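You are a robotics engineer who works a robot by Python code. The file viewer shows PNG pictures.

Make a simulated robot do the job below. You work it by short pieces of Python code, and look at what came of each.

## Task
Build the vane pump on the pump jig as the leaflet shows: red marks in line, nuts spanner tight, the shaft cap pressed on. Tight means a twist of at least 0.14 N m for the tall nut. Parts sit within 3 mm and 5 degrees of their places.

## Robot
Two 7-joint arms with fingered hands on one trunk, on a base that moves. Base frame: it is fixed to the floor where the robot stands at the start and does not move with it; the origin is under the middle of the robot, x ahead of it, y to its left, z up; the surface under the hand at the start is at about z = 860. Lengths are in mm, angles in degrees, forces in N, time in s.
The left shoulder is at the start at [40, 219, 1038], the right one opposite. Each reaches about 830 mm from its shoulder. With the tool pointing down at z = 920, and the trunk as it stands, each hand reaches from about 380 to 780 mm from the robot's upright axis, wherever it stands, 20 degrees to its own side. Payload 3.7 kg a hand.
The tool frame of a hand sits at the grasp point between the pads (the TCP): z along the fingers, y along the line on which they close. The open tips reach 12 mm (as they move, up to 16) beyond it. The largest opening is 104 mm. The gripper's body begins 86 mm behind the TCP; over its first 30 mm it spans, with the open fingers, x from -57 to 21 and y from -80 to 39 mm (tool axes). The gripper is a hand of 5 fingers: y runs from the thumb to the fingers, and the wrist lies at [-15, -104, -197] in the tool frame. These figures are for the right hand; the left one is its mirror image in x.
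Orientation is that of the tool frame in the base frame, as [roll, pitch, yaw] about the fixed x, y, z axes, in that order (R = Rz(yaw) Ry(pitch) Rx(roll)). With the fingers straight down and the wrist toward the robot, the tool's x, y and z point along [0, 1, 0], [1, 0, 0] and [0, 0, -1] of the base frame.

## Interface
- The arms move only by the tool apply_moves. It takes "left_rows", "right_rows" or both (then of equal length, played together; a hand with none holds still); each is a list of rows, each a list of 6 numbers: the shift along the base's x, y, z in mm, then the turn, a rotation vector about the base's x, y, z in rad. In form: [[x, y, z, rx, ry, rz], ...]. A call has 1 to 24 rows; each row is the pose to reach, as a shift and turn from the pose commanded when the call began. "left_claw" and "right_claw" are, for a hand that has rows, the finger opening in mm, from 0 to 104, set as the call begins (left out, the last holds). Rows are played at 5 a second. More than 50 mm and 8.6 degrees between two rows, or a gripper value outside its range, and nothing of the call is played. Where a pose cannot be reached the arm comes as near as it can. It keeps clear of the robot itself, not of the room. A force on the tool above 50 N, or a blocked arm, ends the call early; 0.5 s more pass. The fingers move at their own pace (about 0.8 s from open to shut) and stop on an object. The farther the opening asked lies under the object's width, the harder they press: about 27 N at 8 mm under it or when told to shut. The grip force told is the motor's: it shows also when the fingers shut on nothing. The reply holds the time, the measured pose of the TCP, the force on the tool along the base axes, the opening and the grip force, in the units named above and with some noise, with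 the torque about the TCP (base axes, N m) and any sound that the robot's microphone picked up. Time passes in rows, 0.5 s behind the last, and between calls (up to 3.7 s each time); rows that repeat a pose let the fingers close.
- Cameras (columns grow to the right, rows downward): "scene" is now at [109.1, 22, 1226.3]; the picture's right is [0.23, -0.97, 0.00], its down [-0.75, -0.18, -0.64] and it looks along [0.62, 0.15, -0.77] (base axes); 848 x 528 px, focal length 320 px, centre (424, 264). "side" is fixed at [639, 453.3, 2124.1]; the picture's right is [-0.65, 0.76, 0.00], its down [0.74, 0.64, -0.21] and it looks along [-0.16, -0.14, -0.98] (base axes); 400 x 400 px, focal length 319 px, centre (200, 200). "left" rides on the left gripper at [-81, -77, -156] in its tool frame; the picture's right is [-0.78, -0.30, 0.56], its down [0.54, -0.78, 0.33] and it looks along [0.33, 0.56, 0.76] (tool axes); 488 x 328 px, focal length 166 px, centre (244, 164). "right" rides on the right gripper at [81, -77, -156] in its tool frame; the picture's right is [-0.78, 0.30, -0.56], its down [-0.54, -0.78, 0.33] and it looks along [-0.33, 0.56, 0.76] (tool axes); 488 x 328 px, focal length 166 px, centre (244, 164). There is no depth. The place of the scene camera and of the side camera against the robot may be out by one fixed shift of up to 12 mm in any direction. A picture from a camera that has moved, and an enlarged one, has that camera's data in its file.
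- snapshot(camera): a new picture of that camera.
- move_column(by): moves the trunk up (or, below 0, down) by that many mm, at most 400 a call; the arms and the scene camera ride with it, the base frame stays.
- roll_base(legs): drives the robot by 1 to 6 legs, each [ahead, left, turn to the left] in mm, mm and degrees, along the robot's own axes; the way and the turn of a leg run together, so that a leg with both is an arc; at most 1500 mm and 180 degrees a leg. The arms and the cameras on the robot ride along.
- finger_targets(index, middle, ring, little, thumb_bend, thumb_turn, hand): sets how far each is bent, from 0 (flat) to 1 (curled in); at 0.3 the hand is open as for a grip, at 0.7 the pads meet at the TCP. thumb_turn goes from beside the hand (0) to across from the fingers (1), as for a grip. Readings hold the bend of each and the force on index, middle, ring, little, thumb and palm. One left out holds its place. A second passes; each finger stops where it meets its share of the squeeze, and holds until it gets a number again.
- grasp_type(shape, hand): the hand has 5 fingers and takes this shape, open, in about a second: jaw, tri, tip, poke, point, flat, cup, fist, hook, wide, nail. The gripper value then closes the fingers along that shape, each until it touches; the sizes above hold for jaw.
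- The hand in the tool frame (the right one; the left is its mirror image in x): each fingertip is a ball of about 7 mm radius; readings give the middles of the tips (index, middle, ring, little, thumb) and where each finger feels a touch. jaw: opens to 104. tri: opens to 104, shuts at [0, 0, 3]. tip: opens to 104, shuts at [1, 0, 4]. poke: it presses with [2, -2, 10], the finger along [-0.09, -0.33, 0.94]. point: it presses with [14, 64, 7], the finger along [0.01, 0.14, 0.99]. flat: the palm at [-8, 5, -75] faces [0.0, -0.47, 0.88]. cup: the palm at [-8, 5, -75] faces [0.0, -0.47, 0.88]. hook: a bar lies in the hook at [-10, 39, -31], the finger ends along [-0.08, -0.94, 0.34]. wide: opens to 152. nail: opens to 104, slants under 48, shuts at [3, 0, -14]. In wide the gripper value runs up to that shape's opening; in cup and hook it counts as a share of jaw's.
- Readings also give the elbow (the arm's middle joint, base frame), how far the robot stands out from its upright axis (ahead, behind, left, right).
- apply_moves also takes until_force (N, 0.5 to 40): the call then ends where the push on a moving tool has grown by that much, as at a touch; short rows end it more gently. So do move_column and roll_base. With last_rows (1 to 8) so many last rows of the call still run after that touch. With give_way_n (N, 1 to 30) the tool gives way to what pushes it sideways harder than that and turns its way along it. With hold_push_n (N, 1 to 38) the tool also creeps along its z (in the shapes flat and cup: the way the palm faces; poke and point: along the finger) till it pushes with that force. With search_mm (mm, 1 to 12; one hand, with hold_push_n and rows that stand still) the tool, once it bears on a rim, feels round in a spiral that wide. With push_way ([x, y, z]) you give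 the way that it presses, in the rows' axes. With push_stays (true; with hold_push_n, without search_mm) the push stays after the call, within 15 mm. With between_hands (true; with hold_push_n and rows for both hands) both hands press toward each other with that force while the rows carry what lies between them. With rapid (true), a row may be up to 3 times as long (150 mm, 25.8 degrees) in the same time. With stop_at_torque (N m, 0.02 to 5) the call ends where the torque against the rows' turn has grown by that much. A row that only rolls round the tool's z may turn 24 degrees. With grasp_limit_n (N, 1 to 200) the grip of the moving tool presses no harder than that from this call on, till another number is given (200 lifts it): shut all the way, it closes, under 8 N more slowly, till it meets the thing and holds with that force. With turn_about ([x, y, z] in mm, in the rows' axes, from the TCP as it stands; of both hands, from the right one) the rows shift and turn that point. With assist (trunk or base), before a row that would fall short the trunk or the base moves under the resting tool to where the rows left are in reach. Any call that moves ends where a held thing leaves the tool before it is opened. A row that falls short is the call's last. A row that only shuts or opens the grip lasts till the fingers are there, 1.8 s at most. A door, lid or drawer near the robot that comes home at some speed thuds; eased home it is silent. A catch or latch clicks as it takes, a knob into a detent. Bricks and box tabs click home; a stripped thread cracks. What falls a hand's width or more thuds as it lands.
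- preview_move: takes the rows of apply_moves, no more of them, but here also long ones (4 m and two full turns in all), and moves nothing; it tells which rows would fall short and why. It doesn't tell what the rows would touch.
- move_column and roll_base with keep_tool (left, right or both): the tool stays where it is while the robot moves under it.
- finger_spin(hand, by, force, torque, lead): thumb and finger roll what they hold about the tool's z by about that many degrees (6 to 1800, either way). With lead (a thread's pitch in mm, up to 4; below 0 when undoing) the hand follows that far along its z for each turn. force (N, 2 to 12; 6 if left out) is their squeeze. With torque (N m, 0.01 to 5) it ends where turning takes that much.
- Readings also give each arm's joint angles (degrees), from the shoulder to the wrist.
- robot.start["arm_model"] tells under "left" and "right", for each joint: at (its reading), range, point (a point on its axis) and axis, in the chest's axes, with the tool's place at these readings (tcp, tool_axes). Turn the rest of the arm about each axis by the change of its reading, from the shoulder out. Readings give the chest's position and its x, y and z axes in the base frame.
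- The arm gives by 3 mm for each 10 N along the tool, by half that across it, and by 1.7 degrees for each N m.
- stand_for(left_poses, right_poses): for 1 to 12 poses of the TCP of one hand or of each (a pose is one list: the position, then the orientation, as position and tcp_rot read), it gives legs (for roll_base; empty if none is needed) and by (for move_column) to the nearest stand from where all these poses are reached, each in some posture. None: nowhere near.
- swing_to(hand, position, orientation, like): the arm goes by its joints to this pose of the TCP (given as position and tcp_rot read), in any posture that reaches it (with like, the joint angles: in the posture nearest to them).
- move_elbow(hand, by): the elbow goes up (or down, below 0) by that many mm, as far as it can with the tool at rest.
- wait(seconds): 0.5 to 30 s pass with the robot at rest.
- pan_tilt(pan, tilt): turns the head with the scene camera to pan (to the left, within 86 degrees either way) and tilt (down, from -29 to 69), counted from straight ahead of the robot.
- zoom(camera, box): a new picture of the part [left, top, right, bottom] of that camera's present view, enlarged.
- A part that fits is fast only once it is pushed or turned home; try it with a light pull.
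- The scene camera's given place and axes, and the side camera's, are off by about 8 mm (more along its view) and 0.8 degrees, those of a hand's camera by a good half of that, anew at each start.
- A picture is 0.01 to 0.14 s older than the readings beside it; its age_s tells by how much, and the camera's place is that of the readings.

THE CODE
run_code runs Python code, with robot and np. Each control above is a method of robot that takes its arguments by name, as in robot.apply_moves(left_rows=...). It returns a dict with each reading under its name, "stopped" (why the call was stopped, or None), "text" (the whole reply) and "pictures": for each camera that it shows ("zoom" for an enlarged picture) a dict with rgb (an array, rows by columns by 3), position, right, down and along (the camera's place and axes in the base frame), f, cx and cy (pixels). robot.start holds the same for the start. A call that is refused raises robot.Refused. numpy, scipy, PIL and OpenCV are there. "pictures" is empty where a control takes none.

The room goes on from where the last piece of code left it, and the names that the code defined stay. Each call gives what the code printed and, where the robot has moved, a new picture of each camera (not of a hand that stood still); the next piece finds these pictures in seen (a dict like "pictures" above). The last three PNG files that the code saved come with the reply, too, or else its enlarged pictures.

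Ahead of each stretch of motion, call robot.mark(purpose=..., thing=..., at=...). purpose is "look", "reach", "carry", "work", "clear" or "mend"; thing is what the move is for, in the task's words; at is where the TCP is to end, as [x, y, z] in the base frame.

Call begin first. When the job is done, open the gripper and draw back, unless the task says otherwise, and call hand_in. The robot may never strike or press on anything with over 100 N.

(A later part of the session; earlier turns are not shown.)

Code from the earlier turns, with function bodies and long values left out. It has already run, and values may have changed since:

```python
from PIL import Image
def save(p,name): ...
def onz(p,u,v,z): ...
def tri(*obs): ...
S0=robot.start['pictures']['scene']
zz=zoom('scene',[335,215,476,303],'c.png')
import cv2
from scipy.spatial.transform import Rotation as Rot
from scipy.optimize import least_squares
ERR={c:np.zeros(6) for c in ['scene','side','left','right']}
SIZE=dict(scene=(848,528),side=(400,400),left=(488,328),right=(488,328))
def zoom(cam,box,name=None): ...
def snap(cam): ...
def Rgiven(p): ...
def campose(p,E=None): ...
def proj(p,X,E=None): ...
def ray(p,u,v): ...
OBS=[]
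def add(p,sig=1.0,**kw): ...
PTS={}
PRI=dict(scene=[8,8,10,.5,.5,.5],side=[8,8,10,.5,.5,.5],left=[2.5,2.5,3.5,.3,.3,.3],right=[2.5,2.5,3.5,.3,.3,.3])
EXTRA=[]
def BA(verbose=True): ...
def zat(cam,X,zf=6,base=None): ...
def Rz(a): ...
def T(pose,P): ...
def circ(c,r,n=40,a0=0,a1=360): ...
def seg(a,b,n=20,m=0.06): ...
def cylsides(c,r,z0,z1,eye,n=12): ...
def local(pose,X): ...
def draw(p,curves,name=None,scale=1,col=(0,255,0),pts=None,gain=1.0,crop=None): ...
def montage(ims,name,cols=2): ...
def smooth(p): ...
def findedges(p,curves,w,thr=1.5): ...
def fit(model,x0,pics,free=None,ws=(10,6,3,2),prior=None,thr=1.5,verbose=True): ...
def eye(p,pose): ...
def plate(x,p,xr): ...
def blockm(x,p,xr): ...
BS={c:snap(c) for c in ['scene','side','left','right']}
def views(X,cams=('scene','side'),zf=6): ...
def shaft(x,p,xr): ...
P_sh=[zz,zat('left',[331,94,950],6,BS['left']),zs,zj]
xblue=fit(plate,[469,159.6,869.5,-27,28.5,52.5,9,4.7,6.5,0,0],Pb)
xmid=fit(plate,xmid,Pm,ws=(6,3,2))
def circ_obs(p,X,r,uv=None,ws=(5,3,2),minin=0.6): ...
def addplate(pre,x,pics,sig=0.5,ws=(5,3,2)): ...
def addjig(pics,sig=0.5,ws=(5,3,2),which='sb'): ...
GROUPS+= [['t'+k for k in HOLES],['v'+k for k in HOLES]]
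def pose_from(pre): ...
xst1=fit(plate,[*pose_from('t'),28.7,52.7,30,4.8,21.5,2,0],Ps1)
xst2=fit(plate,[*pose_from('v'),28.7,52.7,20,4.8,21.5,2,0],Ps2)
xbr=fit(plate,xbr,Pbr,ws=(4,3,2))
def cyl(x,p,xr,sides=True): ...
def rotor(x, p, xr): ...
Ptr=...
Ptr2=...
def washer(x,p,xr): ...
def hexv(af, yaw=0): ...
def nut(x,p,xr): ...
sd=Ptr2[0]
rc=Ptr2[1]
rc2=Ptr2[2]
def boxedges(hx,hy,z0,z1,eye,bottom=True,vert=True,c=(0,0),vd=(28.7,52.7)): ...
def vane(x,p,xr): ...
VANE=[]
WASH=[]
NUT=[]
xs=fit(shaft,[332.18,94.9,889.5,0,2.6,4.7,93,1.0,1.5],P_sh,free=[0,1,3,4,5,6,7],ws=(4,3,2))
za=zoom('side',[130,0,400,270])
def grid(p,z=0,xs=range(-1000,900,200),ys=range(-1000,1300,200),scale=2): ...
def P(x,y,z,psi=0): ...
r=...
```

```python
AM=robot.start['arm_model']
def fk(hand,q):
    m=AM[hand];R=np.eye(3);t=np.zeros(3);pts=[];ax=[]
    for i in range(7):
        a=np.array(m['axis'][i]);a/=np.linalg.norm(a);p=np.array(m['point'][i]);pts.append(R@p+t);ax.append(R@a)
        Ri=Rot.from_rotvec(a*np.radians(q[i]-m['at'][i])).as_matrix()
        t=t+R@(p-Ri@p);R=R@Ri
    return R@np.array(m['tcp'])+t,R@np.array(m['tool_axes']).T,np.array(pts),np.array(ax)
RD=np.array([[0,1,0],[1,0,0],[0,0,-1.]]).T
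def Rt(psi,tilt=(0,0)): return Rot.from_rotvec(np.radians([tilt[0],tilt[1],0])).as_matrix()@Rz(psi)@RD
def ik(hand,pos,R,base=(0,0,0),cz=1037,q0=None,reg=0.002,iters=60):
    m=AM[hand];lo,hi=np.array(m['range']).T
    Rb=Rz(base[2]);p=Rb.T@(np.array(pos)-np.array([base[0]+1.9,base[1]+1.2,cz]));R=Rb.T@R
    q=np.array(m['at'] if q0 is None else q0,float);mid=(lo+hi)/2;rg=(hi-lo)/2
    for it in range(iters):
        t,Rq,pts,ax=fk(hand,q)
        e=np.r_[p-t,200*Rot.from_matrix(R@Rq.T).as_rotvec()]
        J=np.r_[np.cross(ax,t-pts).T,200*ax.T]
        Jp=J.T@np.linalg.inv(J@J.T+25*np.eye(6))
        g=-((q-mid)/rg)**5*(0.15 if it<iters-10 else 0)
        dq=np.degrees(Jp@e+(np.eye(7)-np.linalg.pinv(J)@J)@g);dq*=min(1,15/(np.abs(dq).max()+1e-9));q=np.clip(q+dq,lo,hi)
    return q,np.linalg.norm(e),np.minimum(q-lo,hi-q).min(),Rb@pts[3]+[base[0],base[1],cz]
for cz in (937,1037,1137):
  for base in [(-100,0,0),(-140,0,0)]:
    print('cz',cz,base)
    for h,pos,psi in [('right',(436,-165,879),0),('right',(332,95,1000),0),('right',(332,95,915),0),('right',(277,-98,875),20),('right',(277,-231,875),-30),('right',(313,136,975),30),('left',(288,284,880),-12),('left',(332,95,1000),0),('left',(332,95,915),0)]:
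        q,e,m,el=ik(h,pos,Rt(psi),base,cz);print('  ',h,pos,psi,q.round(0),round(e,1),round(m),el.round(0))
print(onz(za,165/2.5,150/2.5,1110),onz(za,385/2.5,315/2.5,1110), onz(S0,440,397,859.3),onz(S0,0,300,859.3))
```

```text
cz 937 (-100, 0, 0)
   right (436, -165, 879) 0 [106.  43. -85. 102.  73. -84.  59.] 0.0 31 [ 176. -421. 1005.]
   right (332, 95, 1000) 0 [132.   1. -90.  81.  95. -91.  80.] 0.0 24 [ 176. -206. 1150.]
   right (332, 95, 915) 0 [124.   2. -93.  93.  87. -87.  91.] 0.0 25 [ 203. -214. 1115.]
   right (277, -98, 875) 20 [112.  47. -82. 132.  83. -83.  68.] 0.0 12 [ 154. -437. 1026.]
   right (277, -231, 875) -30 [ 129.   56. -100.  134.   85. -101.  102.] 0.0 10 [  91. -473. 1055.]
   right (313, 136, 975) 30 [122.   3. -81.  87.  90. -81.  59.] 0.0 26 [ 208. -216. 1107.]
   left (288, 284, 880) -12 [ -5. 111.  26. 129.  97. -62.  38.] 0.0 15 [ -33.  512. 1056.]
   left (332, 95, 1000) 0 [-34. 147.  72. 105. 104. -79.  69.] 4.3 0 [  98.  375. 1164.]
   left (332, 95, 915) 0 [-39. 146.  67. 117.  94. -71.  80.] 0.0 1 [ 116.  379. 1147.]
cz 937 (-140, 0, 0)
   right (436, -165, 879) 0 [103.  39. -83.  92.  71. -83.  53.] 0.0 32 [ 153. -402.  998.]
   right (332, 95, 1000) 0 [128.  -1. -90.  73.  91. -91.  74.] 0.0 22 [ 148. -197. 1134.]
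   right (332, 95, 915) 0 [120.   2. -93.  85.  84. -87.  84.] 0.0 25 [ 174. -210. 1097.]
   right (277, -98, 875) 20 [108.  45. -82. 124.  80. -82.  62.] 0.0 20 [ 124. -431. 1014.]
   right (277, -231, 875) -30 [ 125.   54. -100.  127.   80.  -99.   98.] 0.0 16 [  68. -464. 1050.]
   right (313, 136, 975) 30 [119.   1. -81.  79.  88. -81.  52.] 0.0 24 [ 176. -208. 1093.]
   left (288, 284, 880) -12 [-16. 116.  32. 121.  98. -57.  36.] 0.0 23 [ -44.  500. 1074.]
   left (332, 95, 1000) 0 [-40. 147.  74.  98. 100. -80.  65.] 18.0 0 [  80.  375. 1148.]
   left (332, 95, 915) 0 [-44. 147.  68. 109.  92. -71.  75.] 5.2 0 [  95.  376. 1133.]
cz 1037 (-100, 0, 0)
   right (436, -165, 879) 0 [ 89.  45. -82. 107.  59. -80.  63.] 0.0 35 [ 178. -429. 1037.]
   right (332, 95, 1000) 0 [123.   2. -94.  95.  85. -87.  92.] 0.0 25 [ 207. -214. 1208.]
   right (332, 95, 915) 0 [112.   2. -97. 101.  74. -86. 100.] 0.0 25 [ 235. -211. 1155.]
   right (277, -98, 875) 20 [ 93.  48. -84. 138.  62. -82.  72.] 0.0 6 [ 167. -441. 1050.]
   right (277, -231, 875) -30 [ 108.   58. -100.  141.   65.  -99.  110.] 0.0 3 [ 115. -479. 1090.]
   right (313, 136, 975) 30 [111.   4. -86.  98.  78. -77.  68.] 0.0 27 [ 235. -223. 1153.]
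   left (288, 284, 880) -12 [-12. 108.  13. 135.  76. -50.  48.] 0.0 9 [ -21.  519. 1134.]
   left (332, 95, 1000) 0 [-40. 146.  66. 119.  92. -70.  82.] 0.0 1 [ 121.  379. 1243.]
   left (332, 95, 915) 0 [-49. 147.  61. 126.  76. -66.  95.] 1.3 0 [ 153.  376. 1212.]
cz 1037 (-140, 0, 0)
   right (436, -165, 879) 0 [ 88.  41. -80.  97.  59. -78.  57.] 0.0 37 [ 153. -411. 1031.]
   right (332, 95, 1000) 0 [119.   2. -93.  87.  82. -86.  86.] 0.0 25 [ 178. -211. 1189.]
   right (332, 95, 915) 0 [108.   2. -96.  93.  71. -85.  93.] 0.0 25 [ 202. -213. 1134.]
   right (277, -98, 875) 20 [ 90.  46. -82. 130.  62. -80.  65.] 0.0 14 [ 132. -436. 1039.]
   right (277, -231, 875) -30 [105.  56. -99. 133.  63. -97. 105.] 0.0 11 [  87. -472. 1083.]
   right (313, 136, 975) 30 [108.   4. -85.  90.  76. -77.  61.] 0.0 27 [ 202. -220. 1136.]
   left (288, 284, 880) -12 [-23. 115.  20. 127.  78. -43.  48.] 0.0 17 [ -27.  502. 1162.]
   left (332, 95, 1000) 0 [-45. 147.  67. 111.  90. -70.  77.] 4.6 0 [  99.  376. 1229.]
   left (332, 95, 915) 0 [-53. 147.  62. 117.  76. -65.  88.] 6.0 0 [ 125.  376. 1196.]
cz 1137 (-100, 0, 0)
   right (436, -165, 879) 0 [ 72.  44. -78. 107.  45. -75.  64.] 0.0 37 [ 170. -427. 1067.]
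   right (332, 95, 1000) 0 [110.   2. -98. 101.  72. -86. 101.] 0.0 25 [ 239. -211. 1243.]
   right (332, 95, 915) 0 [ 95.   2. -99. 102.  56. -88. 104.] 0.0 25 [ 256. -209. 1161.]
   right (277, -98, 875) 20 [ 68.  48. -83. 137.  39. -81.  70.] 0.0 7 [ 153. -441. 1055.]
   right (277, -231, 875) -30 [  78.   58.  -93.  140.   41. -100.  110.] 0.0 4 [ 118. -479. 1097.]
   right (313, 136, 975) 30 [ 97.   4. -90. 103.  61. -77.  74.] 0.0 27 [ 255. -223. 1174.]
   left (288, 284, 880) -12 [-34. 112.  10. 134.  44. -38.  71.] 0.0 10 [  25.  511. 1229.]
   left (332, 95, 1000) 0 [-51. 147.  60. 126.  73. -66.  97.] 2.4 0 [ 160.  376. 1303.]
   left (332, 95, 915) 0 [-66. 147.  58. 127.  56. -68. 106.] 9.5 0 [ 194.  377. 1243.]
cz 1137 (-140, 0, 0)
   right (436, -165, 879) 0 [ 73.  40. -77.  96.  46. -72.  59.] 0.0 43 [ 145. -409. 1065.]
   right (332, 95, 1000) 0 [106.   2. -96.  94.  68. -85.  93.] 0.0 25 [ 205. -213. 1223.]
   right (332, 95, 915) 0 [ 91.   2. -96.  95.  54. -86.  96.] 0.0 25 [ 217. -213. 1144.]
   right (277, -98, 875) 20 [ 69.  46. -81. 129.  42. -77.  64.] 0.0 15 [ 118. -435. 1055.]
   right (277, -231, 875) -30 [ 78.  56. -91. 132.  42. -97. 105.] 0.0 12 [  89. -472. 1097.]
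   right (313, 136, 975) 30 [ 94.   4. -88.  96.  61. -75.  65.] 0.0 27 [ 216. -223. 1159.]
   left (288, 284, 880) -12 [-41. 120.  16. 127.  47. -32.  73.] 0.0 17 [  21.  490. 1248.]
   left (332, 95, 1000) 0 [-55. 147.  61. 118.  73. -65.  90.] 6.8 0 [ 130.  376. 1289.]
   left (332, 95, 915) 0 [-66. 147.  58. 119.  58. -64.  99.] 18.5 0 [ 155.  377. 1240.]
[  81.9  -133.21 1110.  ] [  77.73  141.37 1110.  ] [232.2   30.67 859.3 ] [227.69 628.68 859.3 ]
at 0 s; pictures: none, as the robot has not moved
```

```python
ST=dict(robot.start);LOG=[]
MOUNT={}
def Rread(r,h): return Rot.from_euler('xyz',r[h+'_tcp_rot'],degrees=True).as_matrix()
def upd(r,show=None):
    for k,v in r.items():
        if k not in('pictures','text'): ST[k]=v
    ST['text']=r['text'];LOG.append({k:v for k,v in r.items() if k!='pictures'})
    for h in (show or []):
        print(h,'pos',r.get(h+'_position'),'rot',r.get(h+'_tcp_rot'),'F',r.get(h+'_ft_force'),'Tq',r.get(h+'_wrist_torque'),'w',r.get(h+'_width'),'gf',r.get(h+'_finger_force'),'ff',r.get(h+'_finger forces'))
    if r.get('stopped'): print('STOPPED:',r['stopped'])
    return r
PAIRS={'left':[],'right':[]}
def addpair(h,r=None):
    r=r or ST;p=snap(h);R=Rread(r,h);o=np.array(r[h+'_position'])
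    PAIRS[h].append(np.r_[R.T@(p['position']-o),Rot.from_matrix(R.T@Rgiven(p)).as_rotvec()]);return p
for h in('left','right'): addpair(h)
robot.mark(purpose='reach',thing='brass plate',at=[436,-165,879])
r=upd(robot.roll_base(legs=[[-130,0,0]]),['left','right'])
print(r['text'])
for h in('left','right'):
    addpair(h);print(np.array(PAIRS[h]))
```

```text
left pos [229.3, 270.2, 1154.9] rot [-179.9, 0.2, 90.2] F [0.2, 0.2, -0.6] Tq [-0.06, 0.02, 0.02] w 103.7 gf 0.0 ff [0.0, 0.0, 0.1, 0.1, 0.0, 0.0]
right pos [334.8, -119.9, 1171.0] rot [179.9, 0.0, 90.0] F [0.2, 0.2, 0.2] Tq [0.01, -0.02, -0.03] w 103.6 gf 0.0 ff [0.0, 0.0, 0.1, 0.1, 0.1, 0.1]
clock: 1.7
left_position: [229.3, 270.2, 1154.9]
left_tcp_rot: [-179.9, 0.2, 90.2]
left_ft_force: [0.2, 0.2, -0.6]
left_wrist_torque: [-0.06, 0.02, 0.02]
left_width: 103.7
left_finger_force: 0.0
left_shape: jaw
left_bend: [0.3, 0.3, 0.3, 0.3, 0.3, 0.97]
left_finger forces: [0.0, 0.0, 0.1, 0.1, 0.0, 0.0]
left_fingertips: [[-7.3, 58.9, 3.4], [10.9, 58.8, 4.0], [28.2, 59.9, 0.8], [42.3, 57.6, -19.8], [-0.2, -59.5, 2.2]]
left_joint angles: [4.9, 130.5, 37.0, 109.0, 121.3, -77.6, 39.2]
left_elbow: [-89.2, 454.8, 1253.4]
right_position: [334.8, -119.9, 1171.0]
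right_tcp_rot: [179.9, 0.0, 90.0]
right_ft_force: [0.2, 0.2, 0.2]
right_wrist_torque: [0.01, -0.02, -0.03]
right_width: 103.6
right_finger_force: 0.0
right_shape: jaw
right_bend: [0.3, 0.3, 0.3, 0.3, 0.3, 0.97]
right_finger forces: [0.0, 0.0, 0.1, 0.1, 0.1, 0.1]
right_fingertips: [[5.6, 58.5, 1.8], [-11.6, 58.9, 4.2], [-28.4, 59.2, 0.0], [-42.3, 57.2, -19.6], [-0.7, -58.6, 1.9]]
right_joint angles: [115.1, 26.3, -58.4, 87.3, 76.9, -115.2, 55.0]
right_elbow: [172.3, -342.2, 1172.3]
trunk travel left (down, up): [-275.0, 196.0]
robot x, y, heading: [-129.9, 0.7, -0.0]
stands out: [542.0, 410.0, 533.0, 422.0]
chest position: [-130.9, 0.5, 1036.5]
chest axes: [[1.0, 0.001, 0.0005], [-0.001, 1.0, -0.0008], [-0.0005, 0.0008, 1.0]]
head pan, tilt: [13.4, 50.5]
[[ -81.38  -76.45 -155.18   -0.68   -0.67   -2.5 ]
 [ -80.58  -77.45 -155.78   -0.67   -0.67   -2.51]]
[[  80.94  -76.27 -155.89   -0.68    0.67    2.5 ]
 [  80.1   -76.53 -156.23   -0.67    0.67    2.5 ]]
at 2 s; pictures: scene, right, left, side
```

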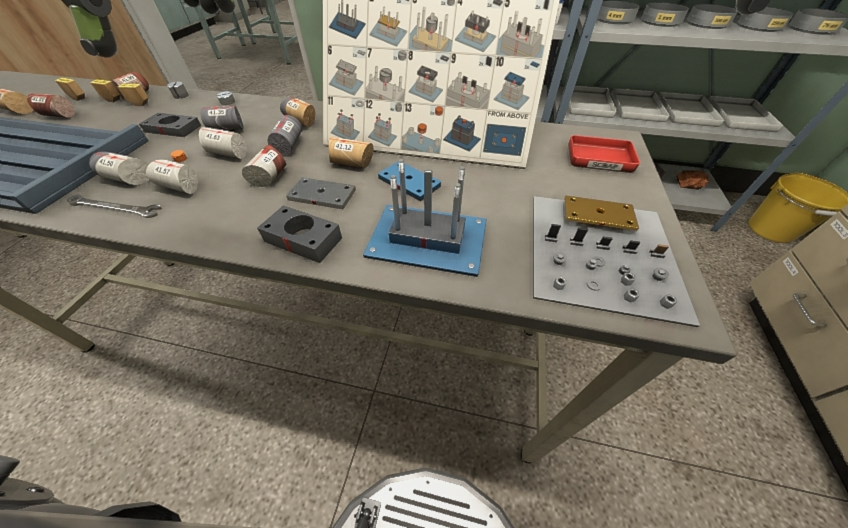

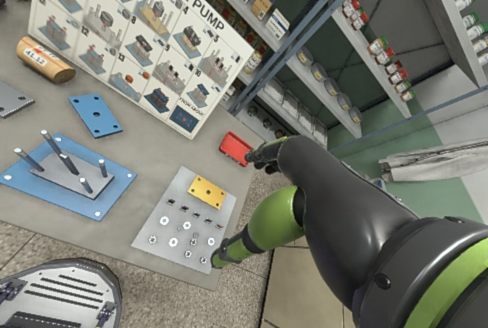

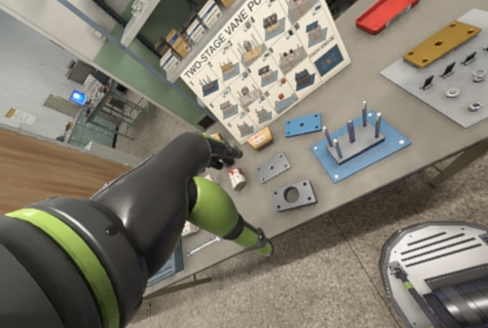

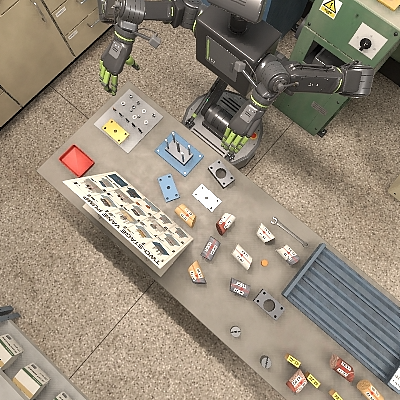

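```python
def rebase():
    for c in BS: BS[c]=snap(c)
rebase()
def visible(c,X,m=3):
    o,R=campose(BS[c]);u=proj(BS[c],X);W,H=SIZE[c]
    return (np.array(X)-o)@R[:,2]>20 and m<u[0]<W-m and m<u[1]<H-m
PL=dict(u=xblue,m=xmid,r=xbr,t=xst1,v=xst2)
def survey(cams,plates='umrtv',jig='sb'):
    out=[]
    for c in cams:
        if jig:
            for X in ([332,136,930],[332,54,930]):
                if visible(c,X): p=zat(c,X,6 if c=='scene' else 4,BS[c]);addjig([p],which=jig);out.append(p)
        for k in plates:
            x=pose_from(k)
            if visible(c,x[:3]): p=zat(c,x[:3],6,BS[c]);addplate(k,x,[p]);out.append(p)
    return out
out=survey(['scene'])+survey(['right'],'ur')+survey(['left'],'umrt')
Ps=BA()
for k in PL: print(k,np.array(pose_from(k)))
print(np.array(pose_from('s')),Ps['sNL'])
```

```text
scene ['sNL', 'sNR', 'sFL', 'sFR']
scene ['sNL', 'sNR', 'sFR']
u scene ['NL', 'NR']
m scene ['NL', 'NR', 'FL', 'FR']
r scene ['NL', 'NR', 'FL', 'FR']
t scene ['NL', 'NR', 'FL', 'FR']
v scene ['NL', 'NR', 'FL', 'FR']
right ['sNL', 'sNR', 'sFL', 'sFR', 'bNL', 'bFL']
right ['sNR', 'sFR', 'bNR', 'bFR']
u right ['NL', 'NR', 'FL', 'FR']
r right ['NL', 'NR', 'FL', 'FR']
left ['sNL', 'sNR', 'sFL', 'bNL', 'bFL', 'bFR']
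left ['sNL', 'sNR', 'sFL', 'sFR', 'bNR', 'bFL', 'bFR']
u left ['NL', 'NR', 'FL', 'FR']
m left ['NL', 'NR', 'FL', 'FR']
r left ['NL', 'NR', 'FL', 'FR']
t left ['NL', 'NR', 'FL', 'FR']
cost 210.0780419004146 n 356
scene [ 3.38  4.37 15.09  1.27  0.17  0.75] +- [1.95 1.9  2.79 0.03 0.04 0.04]
side [ 6.12  0.27  7.1  -0.15  0.42 -0.29] +- [2.96 3.28 2.52 0.12 0.11 0.03]
left [-0.18  2.89 -5.98 -0.   -0.46  0.16] +- [1.87 2.03 2.72 0.04 0.06 0.04]
right [ 1.97 -1.86  3.56  0.05  0.06  0.15] +- [2.09 1.91 2.67 0.04 0.06 0.05]
outlier left uNL [-0.33  1.7 ]
outlier left uFL [-0.34  1.89]
outlier left uFR [-0.5   1.85]
outlier left mFL [-0.02  1.58]
outlier left mFR [-0.28  1.51]
outlier left sNL [ 0.99 -1.34]
outlier left sNL [ 0.98 -1.33]
outlier left mNL [ 1.08 -1.06]
outlier left mNR [ 0.94 -1.25]
outlier left tNL [ 1.21 -1.7 ]
outlier left tNR [ 0.94 -1.99]
outlier left tFL [ 1.21 -1.48]
outlier left tFR [ 1.   -1.71]
u [470.87 161.02 869.77 -28.11]
m [401.27 304.58 867.61  -1.46]
r [ 436.87 -165.73  876.93   -1.03]
t [288.51 284.84 887.64 -12.03]
v [557.47 747.58 877.84  -0.24]
[332.41  95.18 978.98   0.07] [2.3  1.94 2.49]
at 2 s; pictures: 103_zoom.png, 104_zoom.png, 105_zoom.png
```

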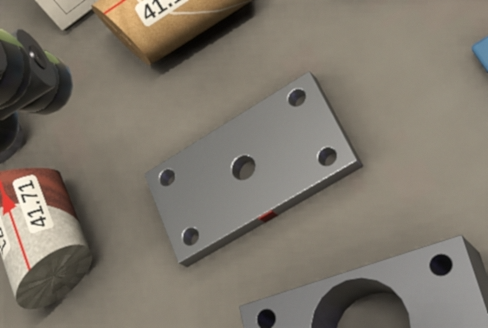

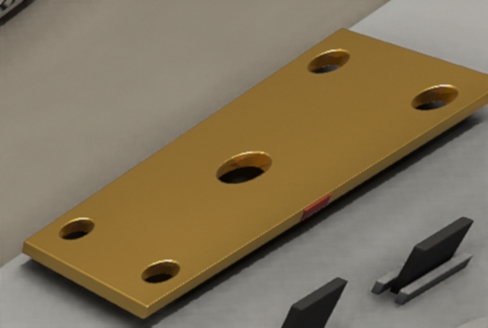

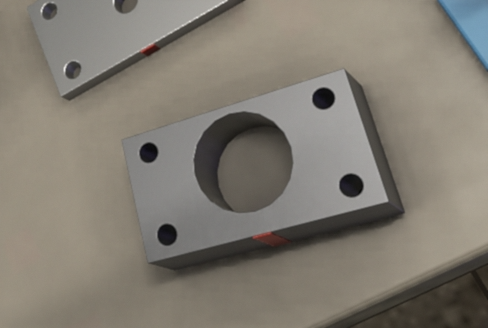

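```python
STN={}
def skey(p):
    if '_k' not in p: p['_k']=(p['cam'],)+tuple(np.round(p['position'],1))+tuple(np.round(p['along'],4))
    return p['_k']
def campose(p,E=None):
    k=skey(p)
    e=(E or ERR)[p['cam']]+(E.get(k,0) if E else STN.get(k,0))
    if '_R' not in p: p['_R']=Rgiven(p)
    R=p['_R']
    return np.array(p['position'],float)+R@e[:3], R@cv2.Rodrigues(np.radians(e[3:6]))[0]
SPRI=dict(scene=np.array([.5,.5,.5,.06,.06,.06]),left=np.array([.4,.4,.4,.08,.08,.08]),right=np.array([.4,.4,.4,.08,.08,.08]),side=np.array([.01]*6))
def BA(verbose=True):
    names=sorted({o[1] for o in OBS})
    for n in names:
        if n not in PTS:
            ob=[(o[0],o[2],o[3]) for o in OBS if o[1]==n]
            PTS[n]=tri(*ob)[0]
    cams=list(ERR);keys=list({skey(o[0]):0 for o in OBS});allk=cams+keys;n0=6*len(allk)
    x0=np.concatenate([ERR[c] for c in cams]+[STN.get(k,np.zeros(6)) for k in keys]+[PTS[n] for n in names])
    ix={n:i for i,n in enumerate(names)};G={}
    for o in OBS:
        p=o[0];G.setdefault(skey(p),[p,[],[],[]]);g=G[skey(p)]
        g[1].append(ix[o[1]]);g[2].append([(o[2]-p['cx'])/p['f'],(o[3]-p['cy'])/p['f']]);g[3].append([p['f']/o[4]])
    G={k:[g[0]]+[np.array(a) for a in g[1:]] for k,g in G.items()}
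    def un(x): return {c:x[6*i:6*i+6] for i,c in enumerate(allk)},{n:x[n0+3*i:n0+3+3*i] for i,n in enumerate(names)}
    def f(x):
        E,P=un(x);r=[];PP=x[n0:].reshape(-1,3)
        for k,(p,i,uv,w) in G.items():
            o,R=campose(p,E);Y=(PP[i]-o)@R;r.append(((Y[:,:2]/Y[:,2:]-uv)*w).ravel());r.append(E[k]/SPRI[k[0]])
        for c in cams: r.append(E[c]/PRI[c])
        for g in GROUPS:
            zs_=np.array([P[n][2] for n in g if n in P])
            if len(zs_)>1: r.append((zs_-zs_.mean())/0.1)
        for e in EXTRA: r.append(np.atleast_1d(e(P,E)))
        return np.concatenate(r)
    s=least_squares(f,x0,loss='soft_l1',f_scale=2.5,max_nfev=15,x_scale='jac')
    E,P=un(s.x);ERR.update({c:E[c] for c in cams});STN.update({k:E[k] for k in keys});PTS.update(P)
    sd=np.sqrt(np.diag(np.linalg.pinv(s.jac.T@s.jac)));Es,Ps=un(sd)
    if verbose:
        print('cost',round(s.cost,1),'n',len(s.fun))
        for c in cams: print(c,ERR[c],'+-',Es[c])
        for o in OBS:
            d=proj(o[0],PTS[o[1]])-o[2:4]
            if np.linalg.norm(d)>3*o[4]: print('outlier',o[0]['cam'],o[1],d)
    return Ps
Ps=BA()
for k,v in STN.items(): print(k[:4],v)
for k in PL: print(k,np.array(pose_from(k)))
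print(np.array(pose_from('s')),Ps['sNL'])
```

```text
cost 14.4 n 398
scene [ 2.69  4.86 14.47  1.22  0.27  0.82] +- [1.95 2.   2.6  0.09 0.11 0.11]
side [ 4.76  2.77  6.8  -0.03  0.48 -0.22] +- [3.21 3.44 3.75 0.14 0.12 0.13]
left [-0.34  2.1  -5.11 -0.11 -0.32  0.23] +- [1.86 1.89 2.52 0.11 0.1  0.12]
right [ 1.51 -1.74  3.56 -0.03  0.11  0.1 ] +- [1.94 1.86 2.49 0.12 0.1  0.12]
('scene', np.float64(109.1), np.float64(22.0), np.float64(1226.3)) [ 0.29 -0.08  0.15  0.01  0.    0.01]
('side', np.float64(639.0), np.float64(453.3), np.float64(2124.1)) [ 0.  0.  0. -0.  0. -0.]
('left', np.float64(284.7), np.float64(188.4), np.float64(1310.2)) [-0.33  0.18 -0.02 -0.06  0.01  0.02]
('right', np.float64(391.3), np.float64(-40.0), np.float64(1326.4)) [-0.02  0.17  0.   -0.01  0.01  0.  ]
('scene', np.float64(-22.6), np.float64(22.1), np.float64(1226.4)) [-0.28  0.1  -0.12  0.01  0.    0.  ]
('right', np.float64(258.0), np.float64(-39.8), np.float64(1327.1)) [ 0.05 -0.22  0.04  0.01  0.    0.  ]
('left', np.float64(152.4), np.float64(189.9), np.float64(1311.1)) [ 0.32 -0.12 -0.04  0.05 -0.03 -0.01]
u [470.57 160.6  869.13 -28.18]
m [401.03 304.31 867.1   -1.54]
r [ 436.27 -166.5   876.24   -1.05]
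t [288.16 284.75 887.28 -12.13]
v [558.35 747.45 876.97  -0.32]
[332.18  95.08 978.39  -0.02] [2.19 1.87 2.61]
at 2 s; pictures: none, as the robot has not moved
```

```python
from scipy.spatial.transform import Slerp
def cur(h): return np.array(ST[h+'_position'],float),Rread(ST,h)
def yawof(R): 
    M=R@RD.T;return np.degrees(np.arctan2(M[1,0]-M[0,1],M[0,0]+M[1,1]))
def tiltof(R):
    M=R@RD.T@Rz(-yawof(R));return np.degrees(Rot.from_matrix(M).as_rotvec()[:2])
def pathrows(h,wps,v=40,w=7.5,blend=25,start=None,nmin=1,ease=True):
    "wps: list of (pos,R or None); rounded polyline, eased; rows relative to the present pose"
    p0,R0=start or cur(h);Ps=[p0];Rs=[R0]
    for p,R in wps: Ps.append(np.array(p,float));Rs.append(Rs[-1] if R is None else R)
    L=[max(np.linalg.norm(Ps[i+1]-Ps[i])/v,np.degrees(Rot.from_matrix(Rs[i+1]@Rs[i].T).magnitude())/w,1e-3) for i in range(len(wps))]
    s=np.r_[0,np.cumsum(L)];sl=Slerp(s,Rot.from_matrix(np.array(Rs)));Ps=np.array(Ps)
    def at(t):
        p=np.array([np.interp(t,s,Ps[:,k]) for k in range(3)])
        for i in range(1,len(Ps)-1):
            b=min(blend/v,L[i-1]/2,L[i]/2)
            if abs(t-s[i])<b:
                u=(t-s[i]+b)/(2*b);A=Ps[i]+(Ps[i-1]-Ps[i])*b/L[i-1];B=Ps[i]+(Ps[i+1]-Ps[i])*b/L[i]
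                p=(1-u)**2*A+2*u*(1-u)*Ps[i]+u*u*B
        return p,sl(min(t,s[-1])).as_matrix()
    n=max(int(np.ceil(s[-1]+(1.0 if ease and s[-1]>1 else 0))),nmin)
    wt=np.ones(n)
    if ease and n>=3: wt[0]=0.6;wt[-1]=0.45
    ts=np.cumsum(wt)/wt.sum()*s[-1];rows=[]
    for t in ts:
        p,R=at(t);rows.append([*(p-p0),*Rot.from_matrix(R@R0.T).as_rotvec()])
    return [[float(a) for a in r] for r in rows]
def preview(h,wps,**kw):
    rows=pathrows(h,wps,**kw);print(len(rows),'rows');print(robot.preview_move(**{h+'_rows':rows})['text'])
def go(h,wps,claw=None,v=40,w=7.5,blend=25,nmin=1,hold=0,show=True,ease=True,**kw):
    rows=pathrows(h,wps,v,w,blend,nmin=nmin,ease=ease);rows+=[rows[-1]]*hold
    assert len(rows)<=24,len(rows)
    a={h+'_rows':rows}
    if claw is not None: a[h+'_claw']=float(claw)
    r=upd(robot.apply_moves(**a,**kw),[h] if show else None)
    extra=[l for l in r['text'].split('\n') if not l.startswith(('left_','right_','clock','trunk','robot x','stands','chest','head'))]
    if extra: print(' | '.join(extra))
    return r
def rel(h,rows,claw=None,show=True,**kw):
    rows=[[float(a) for a in (list(r)+[0,0,0])[:6]] for r in rows];a={h+'_rows':rows}
    if claw is not None: a[h+'_claw']=float(claw)
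    r=upd(robot.apply_moves(**a,**kw),[h] if show else None)
    extra=[l for l in r['text'].split('\n') if not l.startswith(('left_','right_','clock','trunk','robot x','stands','chest','head'))]
    if extra: print(' | '.join(extra))
    return r
xbr[:4]=pose_from('r')
wps=[((xbr[0],xbr[1],925),Rt(xbr[3]))]
preview('right',wps)
robot.mark(purpose='reach',thing='brass plate',at=[436,-166,877])
r=upd(robot.grasp_type(shape='tri',hand='right'));print(r['right_fingertips'],r['right_bend'])
r=go('right',wps,claw=78);print(r['right_fingertips'],r['right_joint angles'],r['chest position'])
```

```text
8 rows
every row is in reach
right fingertips at the last pose, as now bent (base frame): [[496.0, -163.0, 923.0], [496.0, -180.0, 922.0], [496.0, -197.0, 926.0], [494.0, -212.0, 945.0], [379.0, -167.0, 924.0]]
[[8.2, 57.6, 2.2], [-8.9, 58.8, 4.5], [-24.6, -7.4, -49.9], [-35.3, -8.4, -55.8], [-0.7, -58.6, 1.9]] [0.31, 0.3, 0.92, 0.92, 0.3, 0.97]
right pos [434.3, -165.9, 928.6] rot [179.9, 0.2, 89.2] F [-0.2, -0.6, 0.3] Tq [0.0, -0.01, 0.03] w 80.0 gf 0.1 ff [0.0, 0.1, 0.0, 0.0, 0.0, 0.1]
right joints allow a turn about the tool's z of: [120.0, -130.0]
[[8.9, 45.6, 3.7], [-9.1, 47.2, 3.8], [-25.3, -7.3, -55.2], [-35.6, -8.2, -62.0], [0.7, -47.2, 2.9]] [93.7, 41.0, -79.1, 98.6, 63.3, -83.0, 57.7] [-128.9, 0.3, 1040.8]
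at 5 s; pictures: scene, right, side
```

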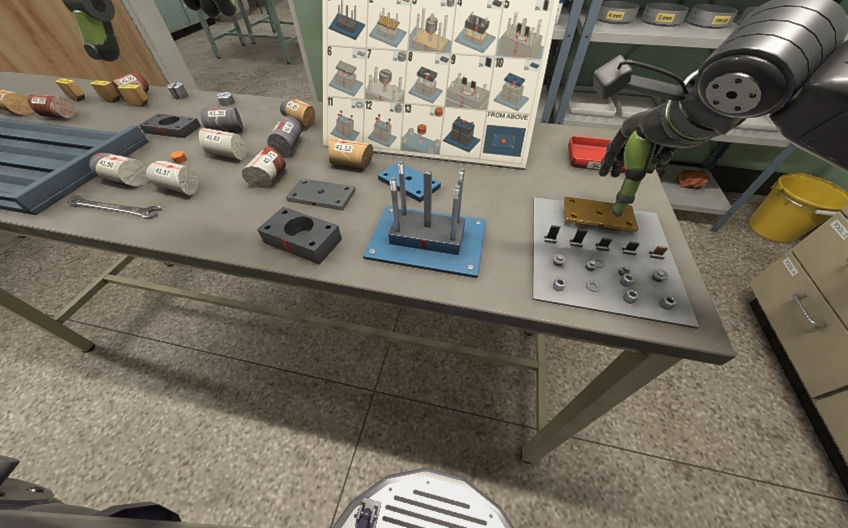

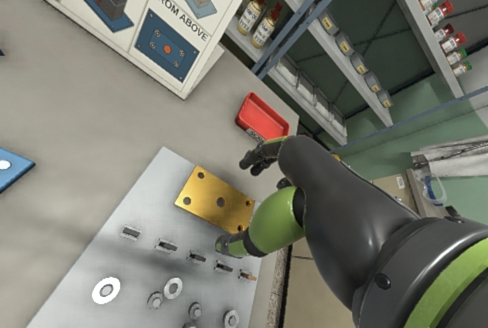

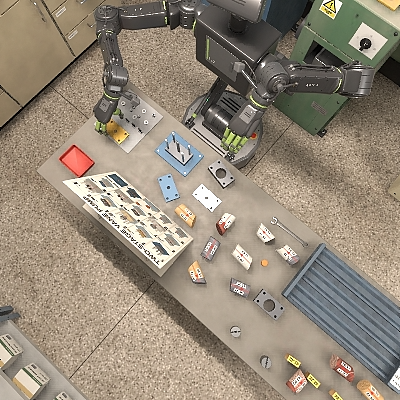

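```python
def mount(h):
    A=np.array(PAIRS[h]);return A[:,:3].mean(0),Rot.from_rotvec(A[:,3:]).mean().as_matrix()
def handfromcam(h,p=None):
    p=p or snap(h);t,Rm=mount(h);R=Rgiven(p)@Rm.T;return np.array(p['position'])-R@t,R
rebase();o,R=handfromcam('right',BS['right']);print(o,yawof(R),tiltof(R))
a=zat('scene',[430,-166,950],3,BS['scene']);b=zat('right',[436,-166,890],3,BS['right']);c=zat('left',[430,-166,950],4,BS['left']);d=zat('side',[430,-166,950],6,BS['side'])
def tips(h):
    o,R=cur(h);return np.array(ST[h+'_fingertips'])@R.T+o
def ball(p,c,r=7,n=30):
    o,R=campose(p);d=(c-o)/np.linalg.norm(c-o);u=np.cross(d,[0,0,1]);u/=np.linalg.norm(u);v=np.cross(d,u);a=np.linspace(0,2*np.pi,n)
    return c+r*(np.cos(a)[:,None]*u+np.sin(a)[:,None]*v)
def dtips(p,h,extra=[],**kw): return draw(p,[ball(p,c) for c in tips(h)]+extra,**kw)
dtips(a,'right',plate(xbr,a,xbr),name='a.png');dtips(b,'right',plate(xbr,b,xbr),name='b.png',scale=2)
montage([dtips(c,'right',scale=2),dtips(d,'right',scale=1.6)],'c.png')
```

```text
[ 434.51 -164.59  928.42] -1.0319847583196564 [-0.04 -0.32]
at 5 s; pictures: a.png, b.png, c.png
```

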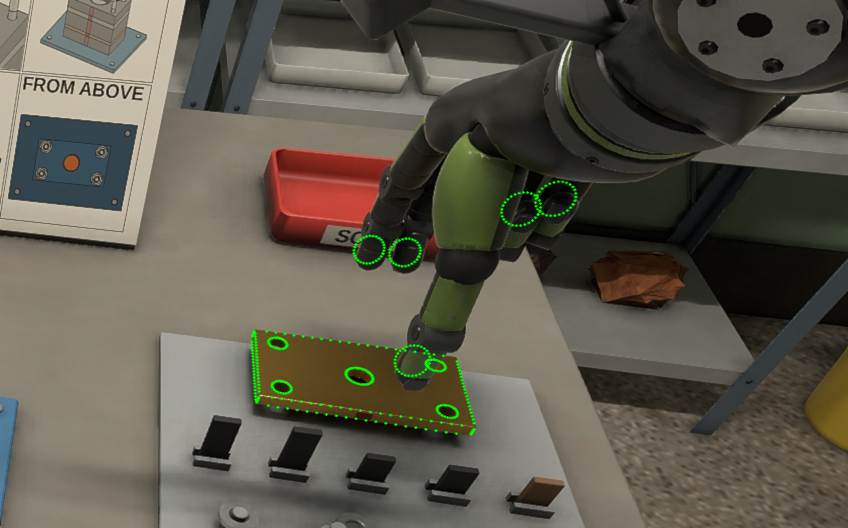

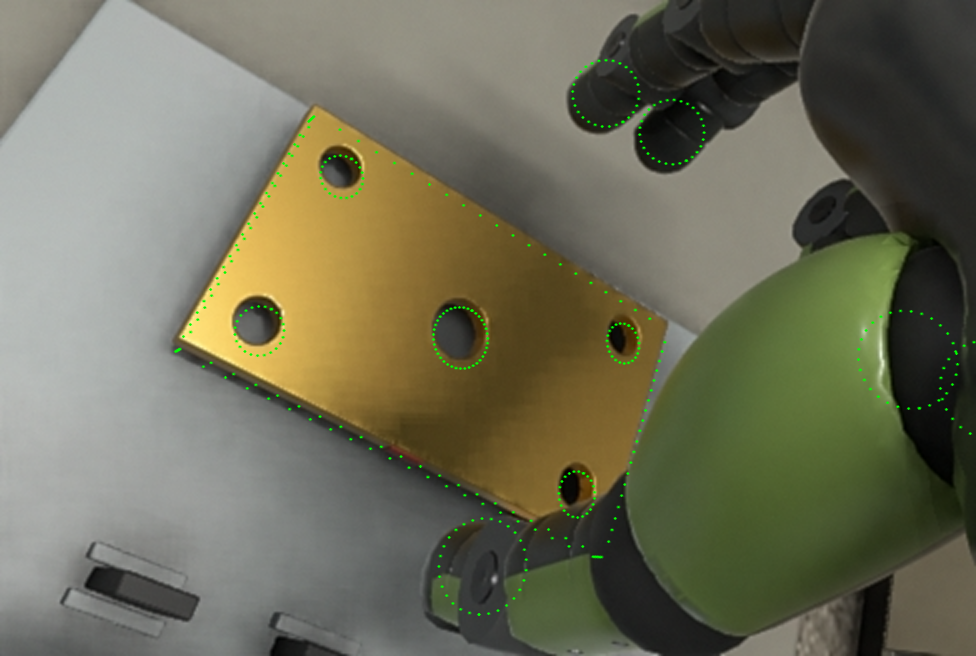

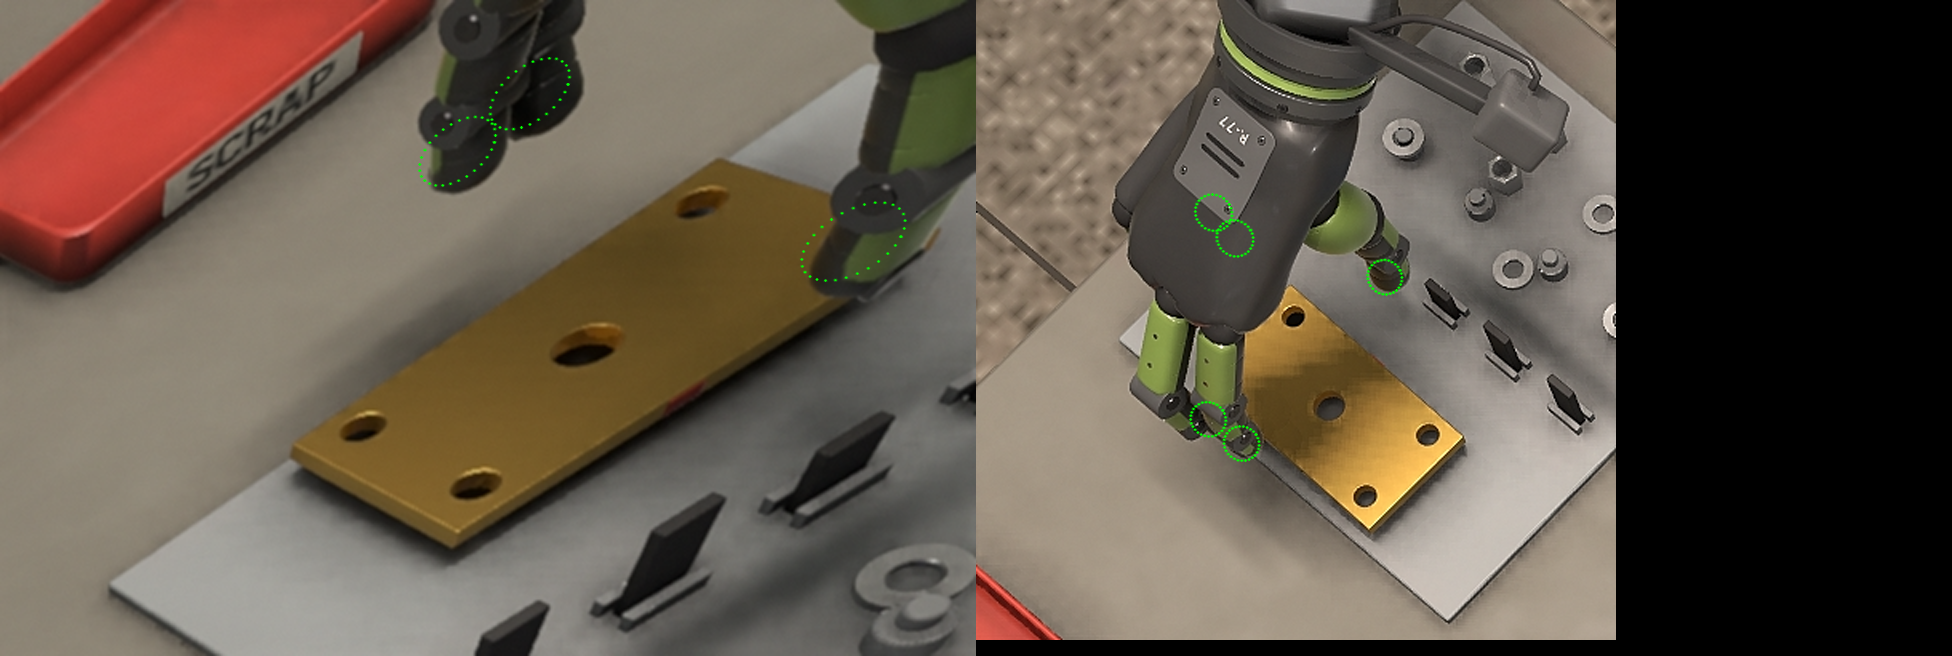

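```python
def refit_obs(pre,x,p,sig=0.5):
    x2=fit(plate,x,[p],free=[0,1,3],ws=(10,6,4,2),verbose=False);addplate(pre,x2,[p],sig,ws=(3,2))
b2=zat('right',[436,-150,876],5,BS['right'])
refit_obs('r',xbr,b2)
refit_obs('r',xbr,zat('scene',xbr[:3],6,BS['scene']))
# washers as landmarks
for i in range(3):
    PTS.setdefault('w%d'%i,WASH[i][:3]+[0,-1,-2.1])
def addwash(pics,idx=range(3),ws=(10,6,3,2)):
    for p in pics:
        got=[]
        for i in idx:
            X=PTS['w%d'%i];u=proj(p,X);H,W=p['rgb'].shape[:2]
            if not(15<u[0]<W-15 and 15<u[1]<H-15): continue
            x=fit(washer,[*X,9.0,4.72],[p],free=[0,1],ws=ws,verbose=False)
            Q,N,ok=findedges(p,washer(x,p,x),2);d=np.abs(((proj(p,np.concatenate(washer(x,p,x)))-Q)*N).sum(1))
            if (ok&(d<1)).mean()>0.7: OBS.append((p,'w%d'%i,*proj(p,x[:3]),0.5));got.append(i)
        print(p['cam'],got)
addwash([Ptr[0],Ptr[2],sd,rc2],ws=(4,3,2))
addwash([zat('right',PTS['w%d'%i],6,BS['right']) for i in range(3)])
addwash([zat('scene',PTS['w1'],6,BS['scene'])])
GROUPS.append(['w1','w2'])
survey(['scene'],'mt')
Ps=BA()
for k in PL: print(k,np.array(pose_from(k)))
print(np.array(pose_from('s')),Ps['sNL'],[PTS['w%d'%i] for i in range(3)])
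for k,v in STN.items(): print(k[0],v)
```

```text
r right ['NL', 'NR', 'FL', 'FR']
r scene ['NL', 'NR', 'FL']
scene [0, 1]
scene [0, 1, 2]
side [0, 1, 2]
right [0, 1, 2]
right [0]
right [1]
right []
scene []
scene ['sNL', 'sNR', 'sFL', 'sFR']
scene ['sNL', 'sNR', 'sFR', 'bFR']
m scene ['NL', 'NR', 'FL', 'FR']
t scene ['NL', 'NR', 'FL', 'FR']
cost 21.8 n 484
scene [ 2.93  4.4  15.14  1.29  0.2   0.76] +- [1.94 1.89 2.58 0.08 0.1  0.11]
side [ 5.35  1.85  7.66 -0.08  0.45 -0.3 ] +- [3.04 3.01 2.99 0.11 0.11 0.13]
left [-0.24  1.83 -4.97 -0.12 -0.4   0.16] +- [1.85 1.86 2.51 0.11 0.09 0.12]
right [ 1.62 -1.68  3.78  0.05  0.04  0.07] +- [1.92 1.85 2.48 0.11 0.09 0.11]
u [470.94 161.11 869.97 -28.11]
m [401.31 304.51 867.91  -1.47]
r [ 437.15 -165.54  876.9    -0.93]
t [288.62 284.8  887.93 -12.05]
v [557.75 747.27 878.14  -0.25]
[332.74  95.42 978.88   0.05] [2.14 1.85 2.4 ] [array([323.  , -98.9 , 873.62]), array([ 335.43, -155.59,  865.53]), array([ 289.76, -144.02,  865.51])]
scene [ 0.21 -0.11  0.09  0.01 -0.    0.01]
side [ 0.  0.  0. -0.  0. -0.]
left [-0.41  0.25 -0.08 -0.06  0.    0.02]
right [-0.04 -0.11 -0.09  0.03  0.01  0.05]
scene [-0.12  0.06 -0.02  0.01  0.    0.  ]
right [-0.1  -0.64  0.17  0.04  0.03  0.03]
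left [ 0.4  -0.2   0.02  0.05 -0.03 -0.01]
right [ 0.18  0.76 -0.03 -0.06 -0.04 -0.07]
scene [-0.08  0.06 -0.03  0.    0.    0.  ]
at 5 s; pictures: 125_zoom.png, 126_zoom.png, 127_zoom.png
```

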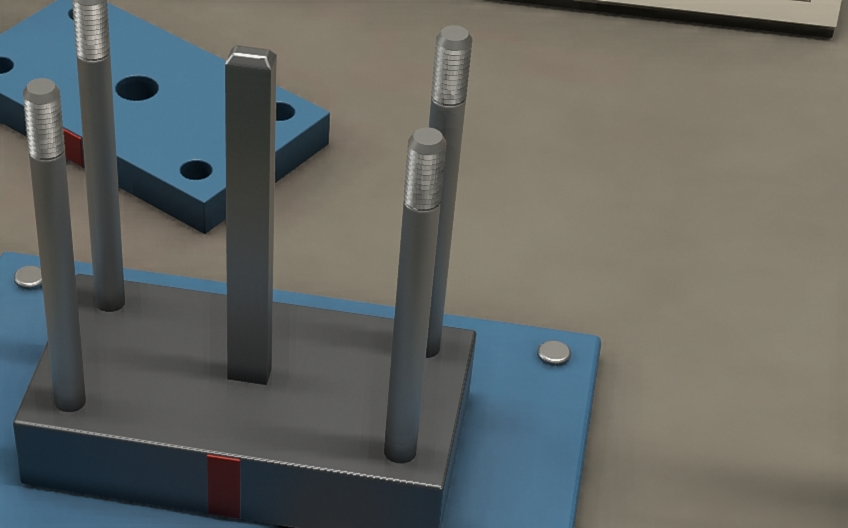

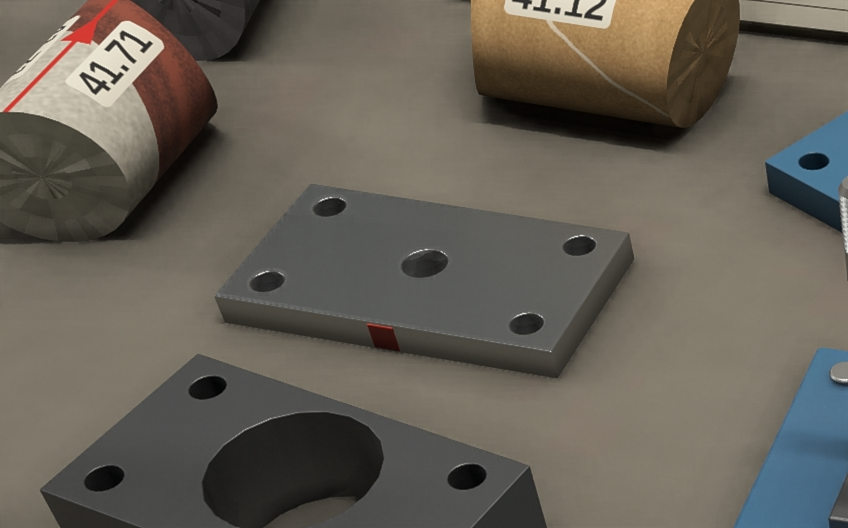

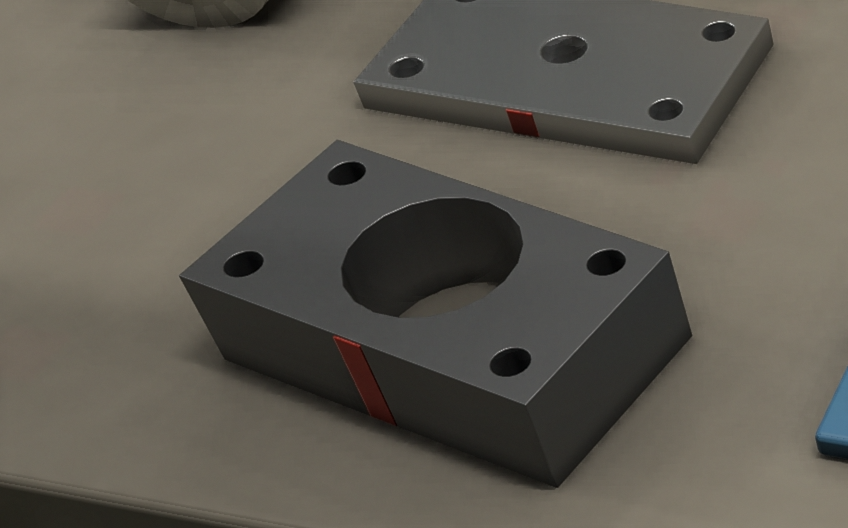

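```python
xbr[:4]=pose_from('r')
r=upd(robot.finger_targets(ring=0.12,little=0.12,hand='right'),['right']);print(r['right_fingertips'],r['right_bend']);addpair('right')
r=go('right',[((xbr[0],xbr[1],886),Rt(xbr[3]))],v=25);addpair('right')
r=go('right',[((xbr[0],xbr[1],877.5),Rt(xbr[3]))],v=4,until_force=2,ease=False);addpair('right')
print(r['right_fingertips'],r['right_bend']);print(np.array(PAIRS['right']))
rebase()
b=zat('right',[437,-166,875],3,BS['right']);dtips(b,'right',plate(xbr,b,xbr),name='a.png',scale=2)
a=zat('scene',[437,-166,885],6,BS['scene']);dtips(a,'right',plate(xbr,a,xbr),name='b.png')
```

```text
right pos [434.1, -166.5, 929.0] rot [179.9, 0.2, 89.2] F [-0.3, 0.4, -0.4] Tq [0.03, 0.0, 0.0] w 77.7 gf 0.1 ff [0.0, 0.0, 0.0, 0.0, 0.1, 0.1]
[[8.9, 45.6, 3.7], [-9.1, 47.2, 3.8], [-26.8, 5.5, -24.0], [-39.3, 0.4, -37.1], [0.7, -47.2, 2.9]] [0.4, 0.39, 0.77, 0.8, 0.39, 0.99]
right pos [436.6, -165.9, 884.5] rot [-179.8, -0.2, 89.1] F [0.4, -0.5, 0.2] Tq [-0.01, -0.01, -0.02] w 77.7 gf 0.1 ff [0.1, 0.1, 0.0, 0.0, 0.1, 0.0]
right joints allow a turn about the tool's z of: [130.0, -130.0]
right pos [436.9, -165.9, 878.8] rot [-179.9, 0.3, 89.2] F [0.0, 0.1, 0.5] Tq [0.0, 0.01, 0.01] w 77.8 gf 0.1 ff [0.0, 0.0, 0.0, 0.0, 0.0, 0.1]
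right joints allow a turn about the tool's z of: [130.0, -130.0]
[[8.9, 45.6, 3.7], [-9.1, 47.2, 3.8], [-28.4, 62.5, -6.4], [-44.8, 49.6, -20.4], [0.7, -47.2, 2.9]] [0.4, 0.39, 0.28, 0.42, 0.39, 0.99]
[[  80.94  -76.27 -155.89   -0.68    0.67    2.5 ]
 [  80.1   -76.53 -156.23   -0.67    0.67    2.5 ]
 [  82.6   -75.9  -154.92   -0.67    0.67    2.51]
 [  81.56  -76.93 -156.45   -0.67    0.67    2.51]
 [  80.03  -77.01 -154.29   -0.67    0.67    2.51]]
at 9 s; pictures: scene, right, side, a.png, b.png
```

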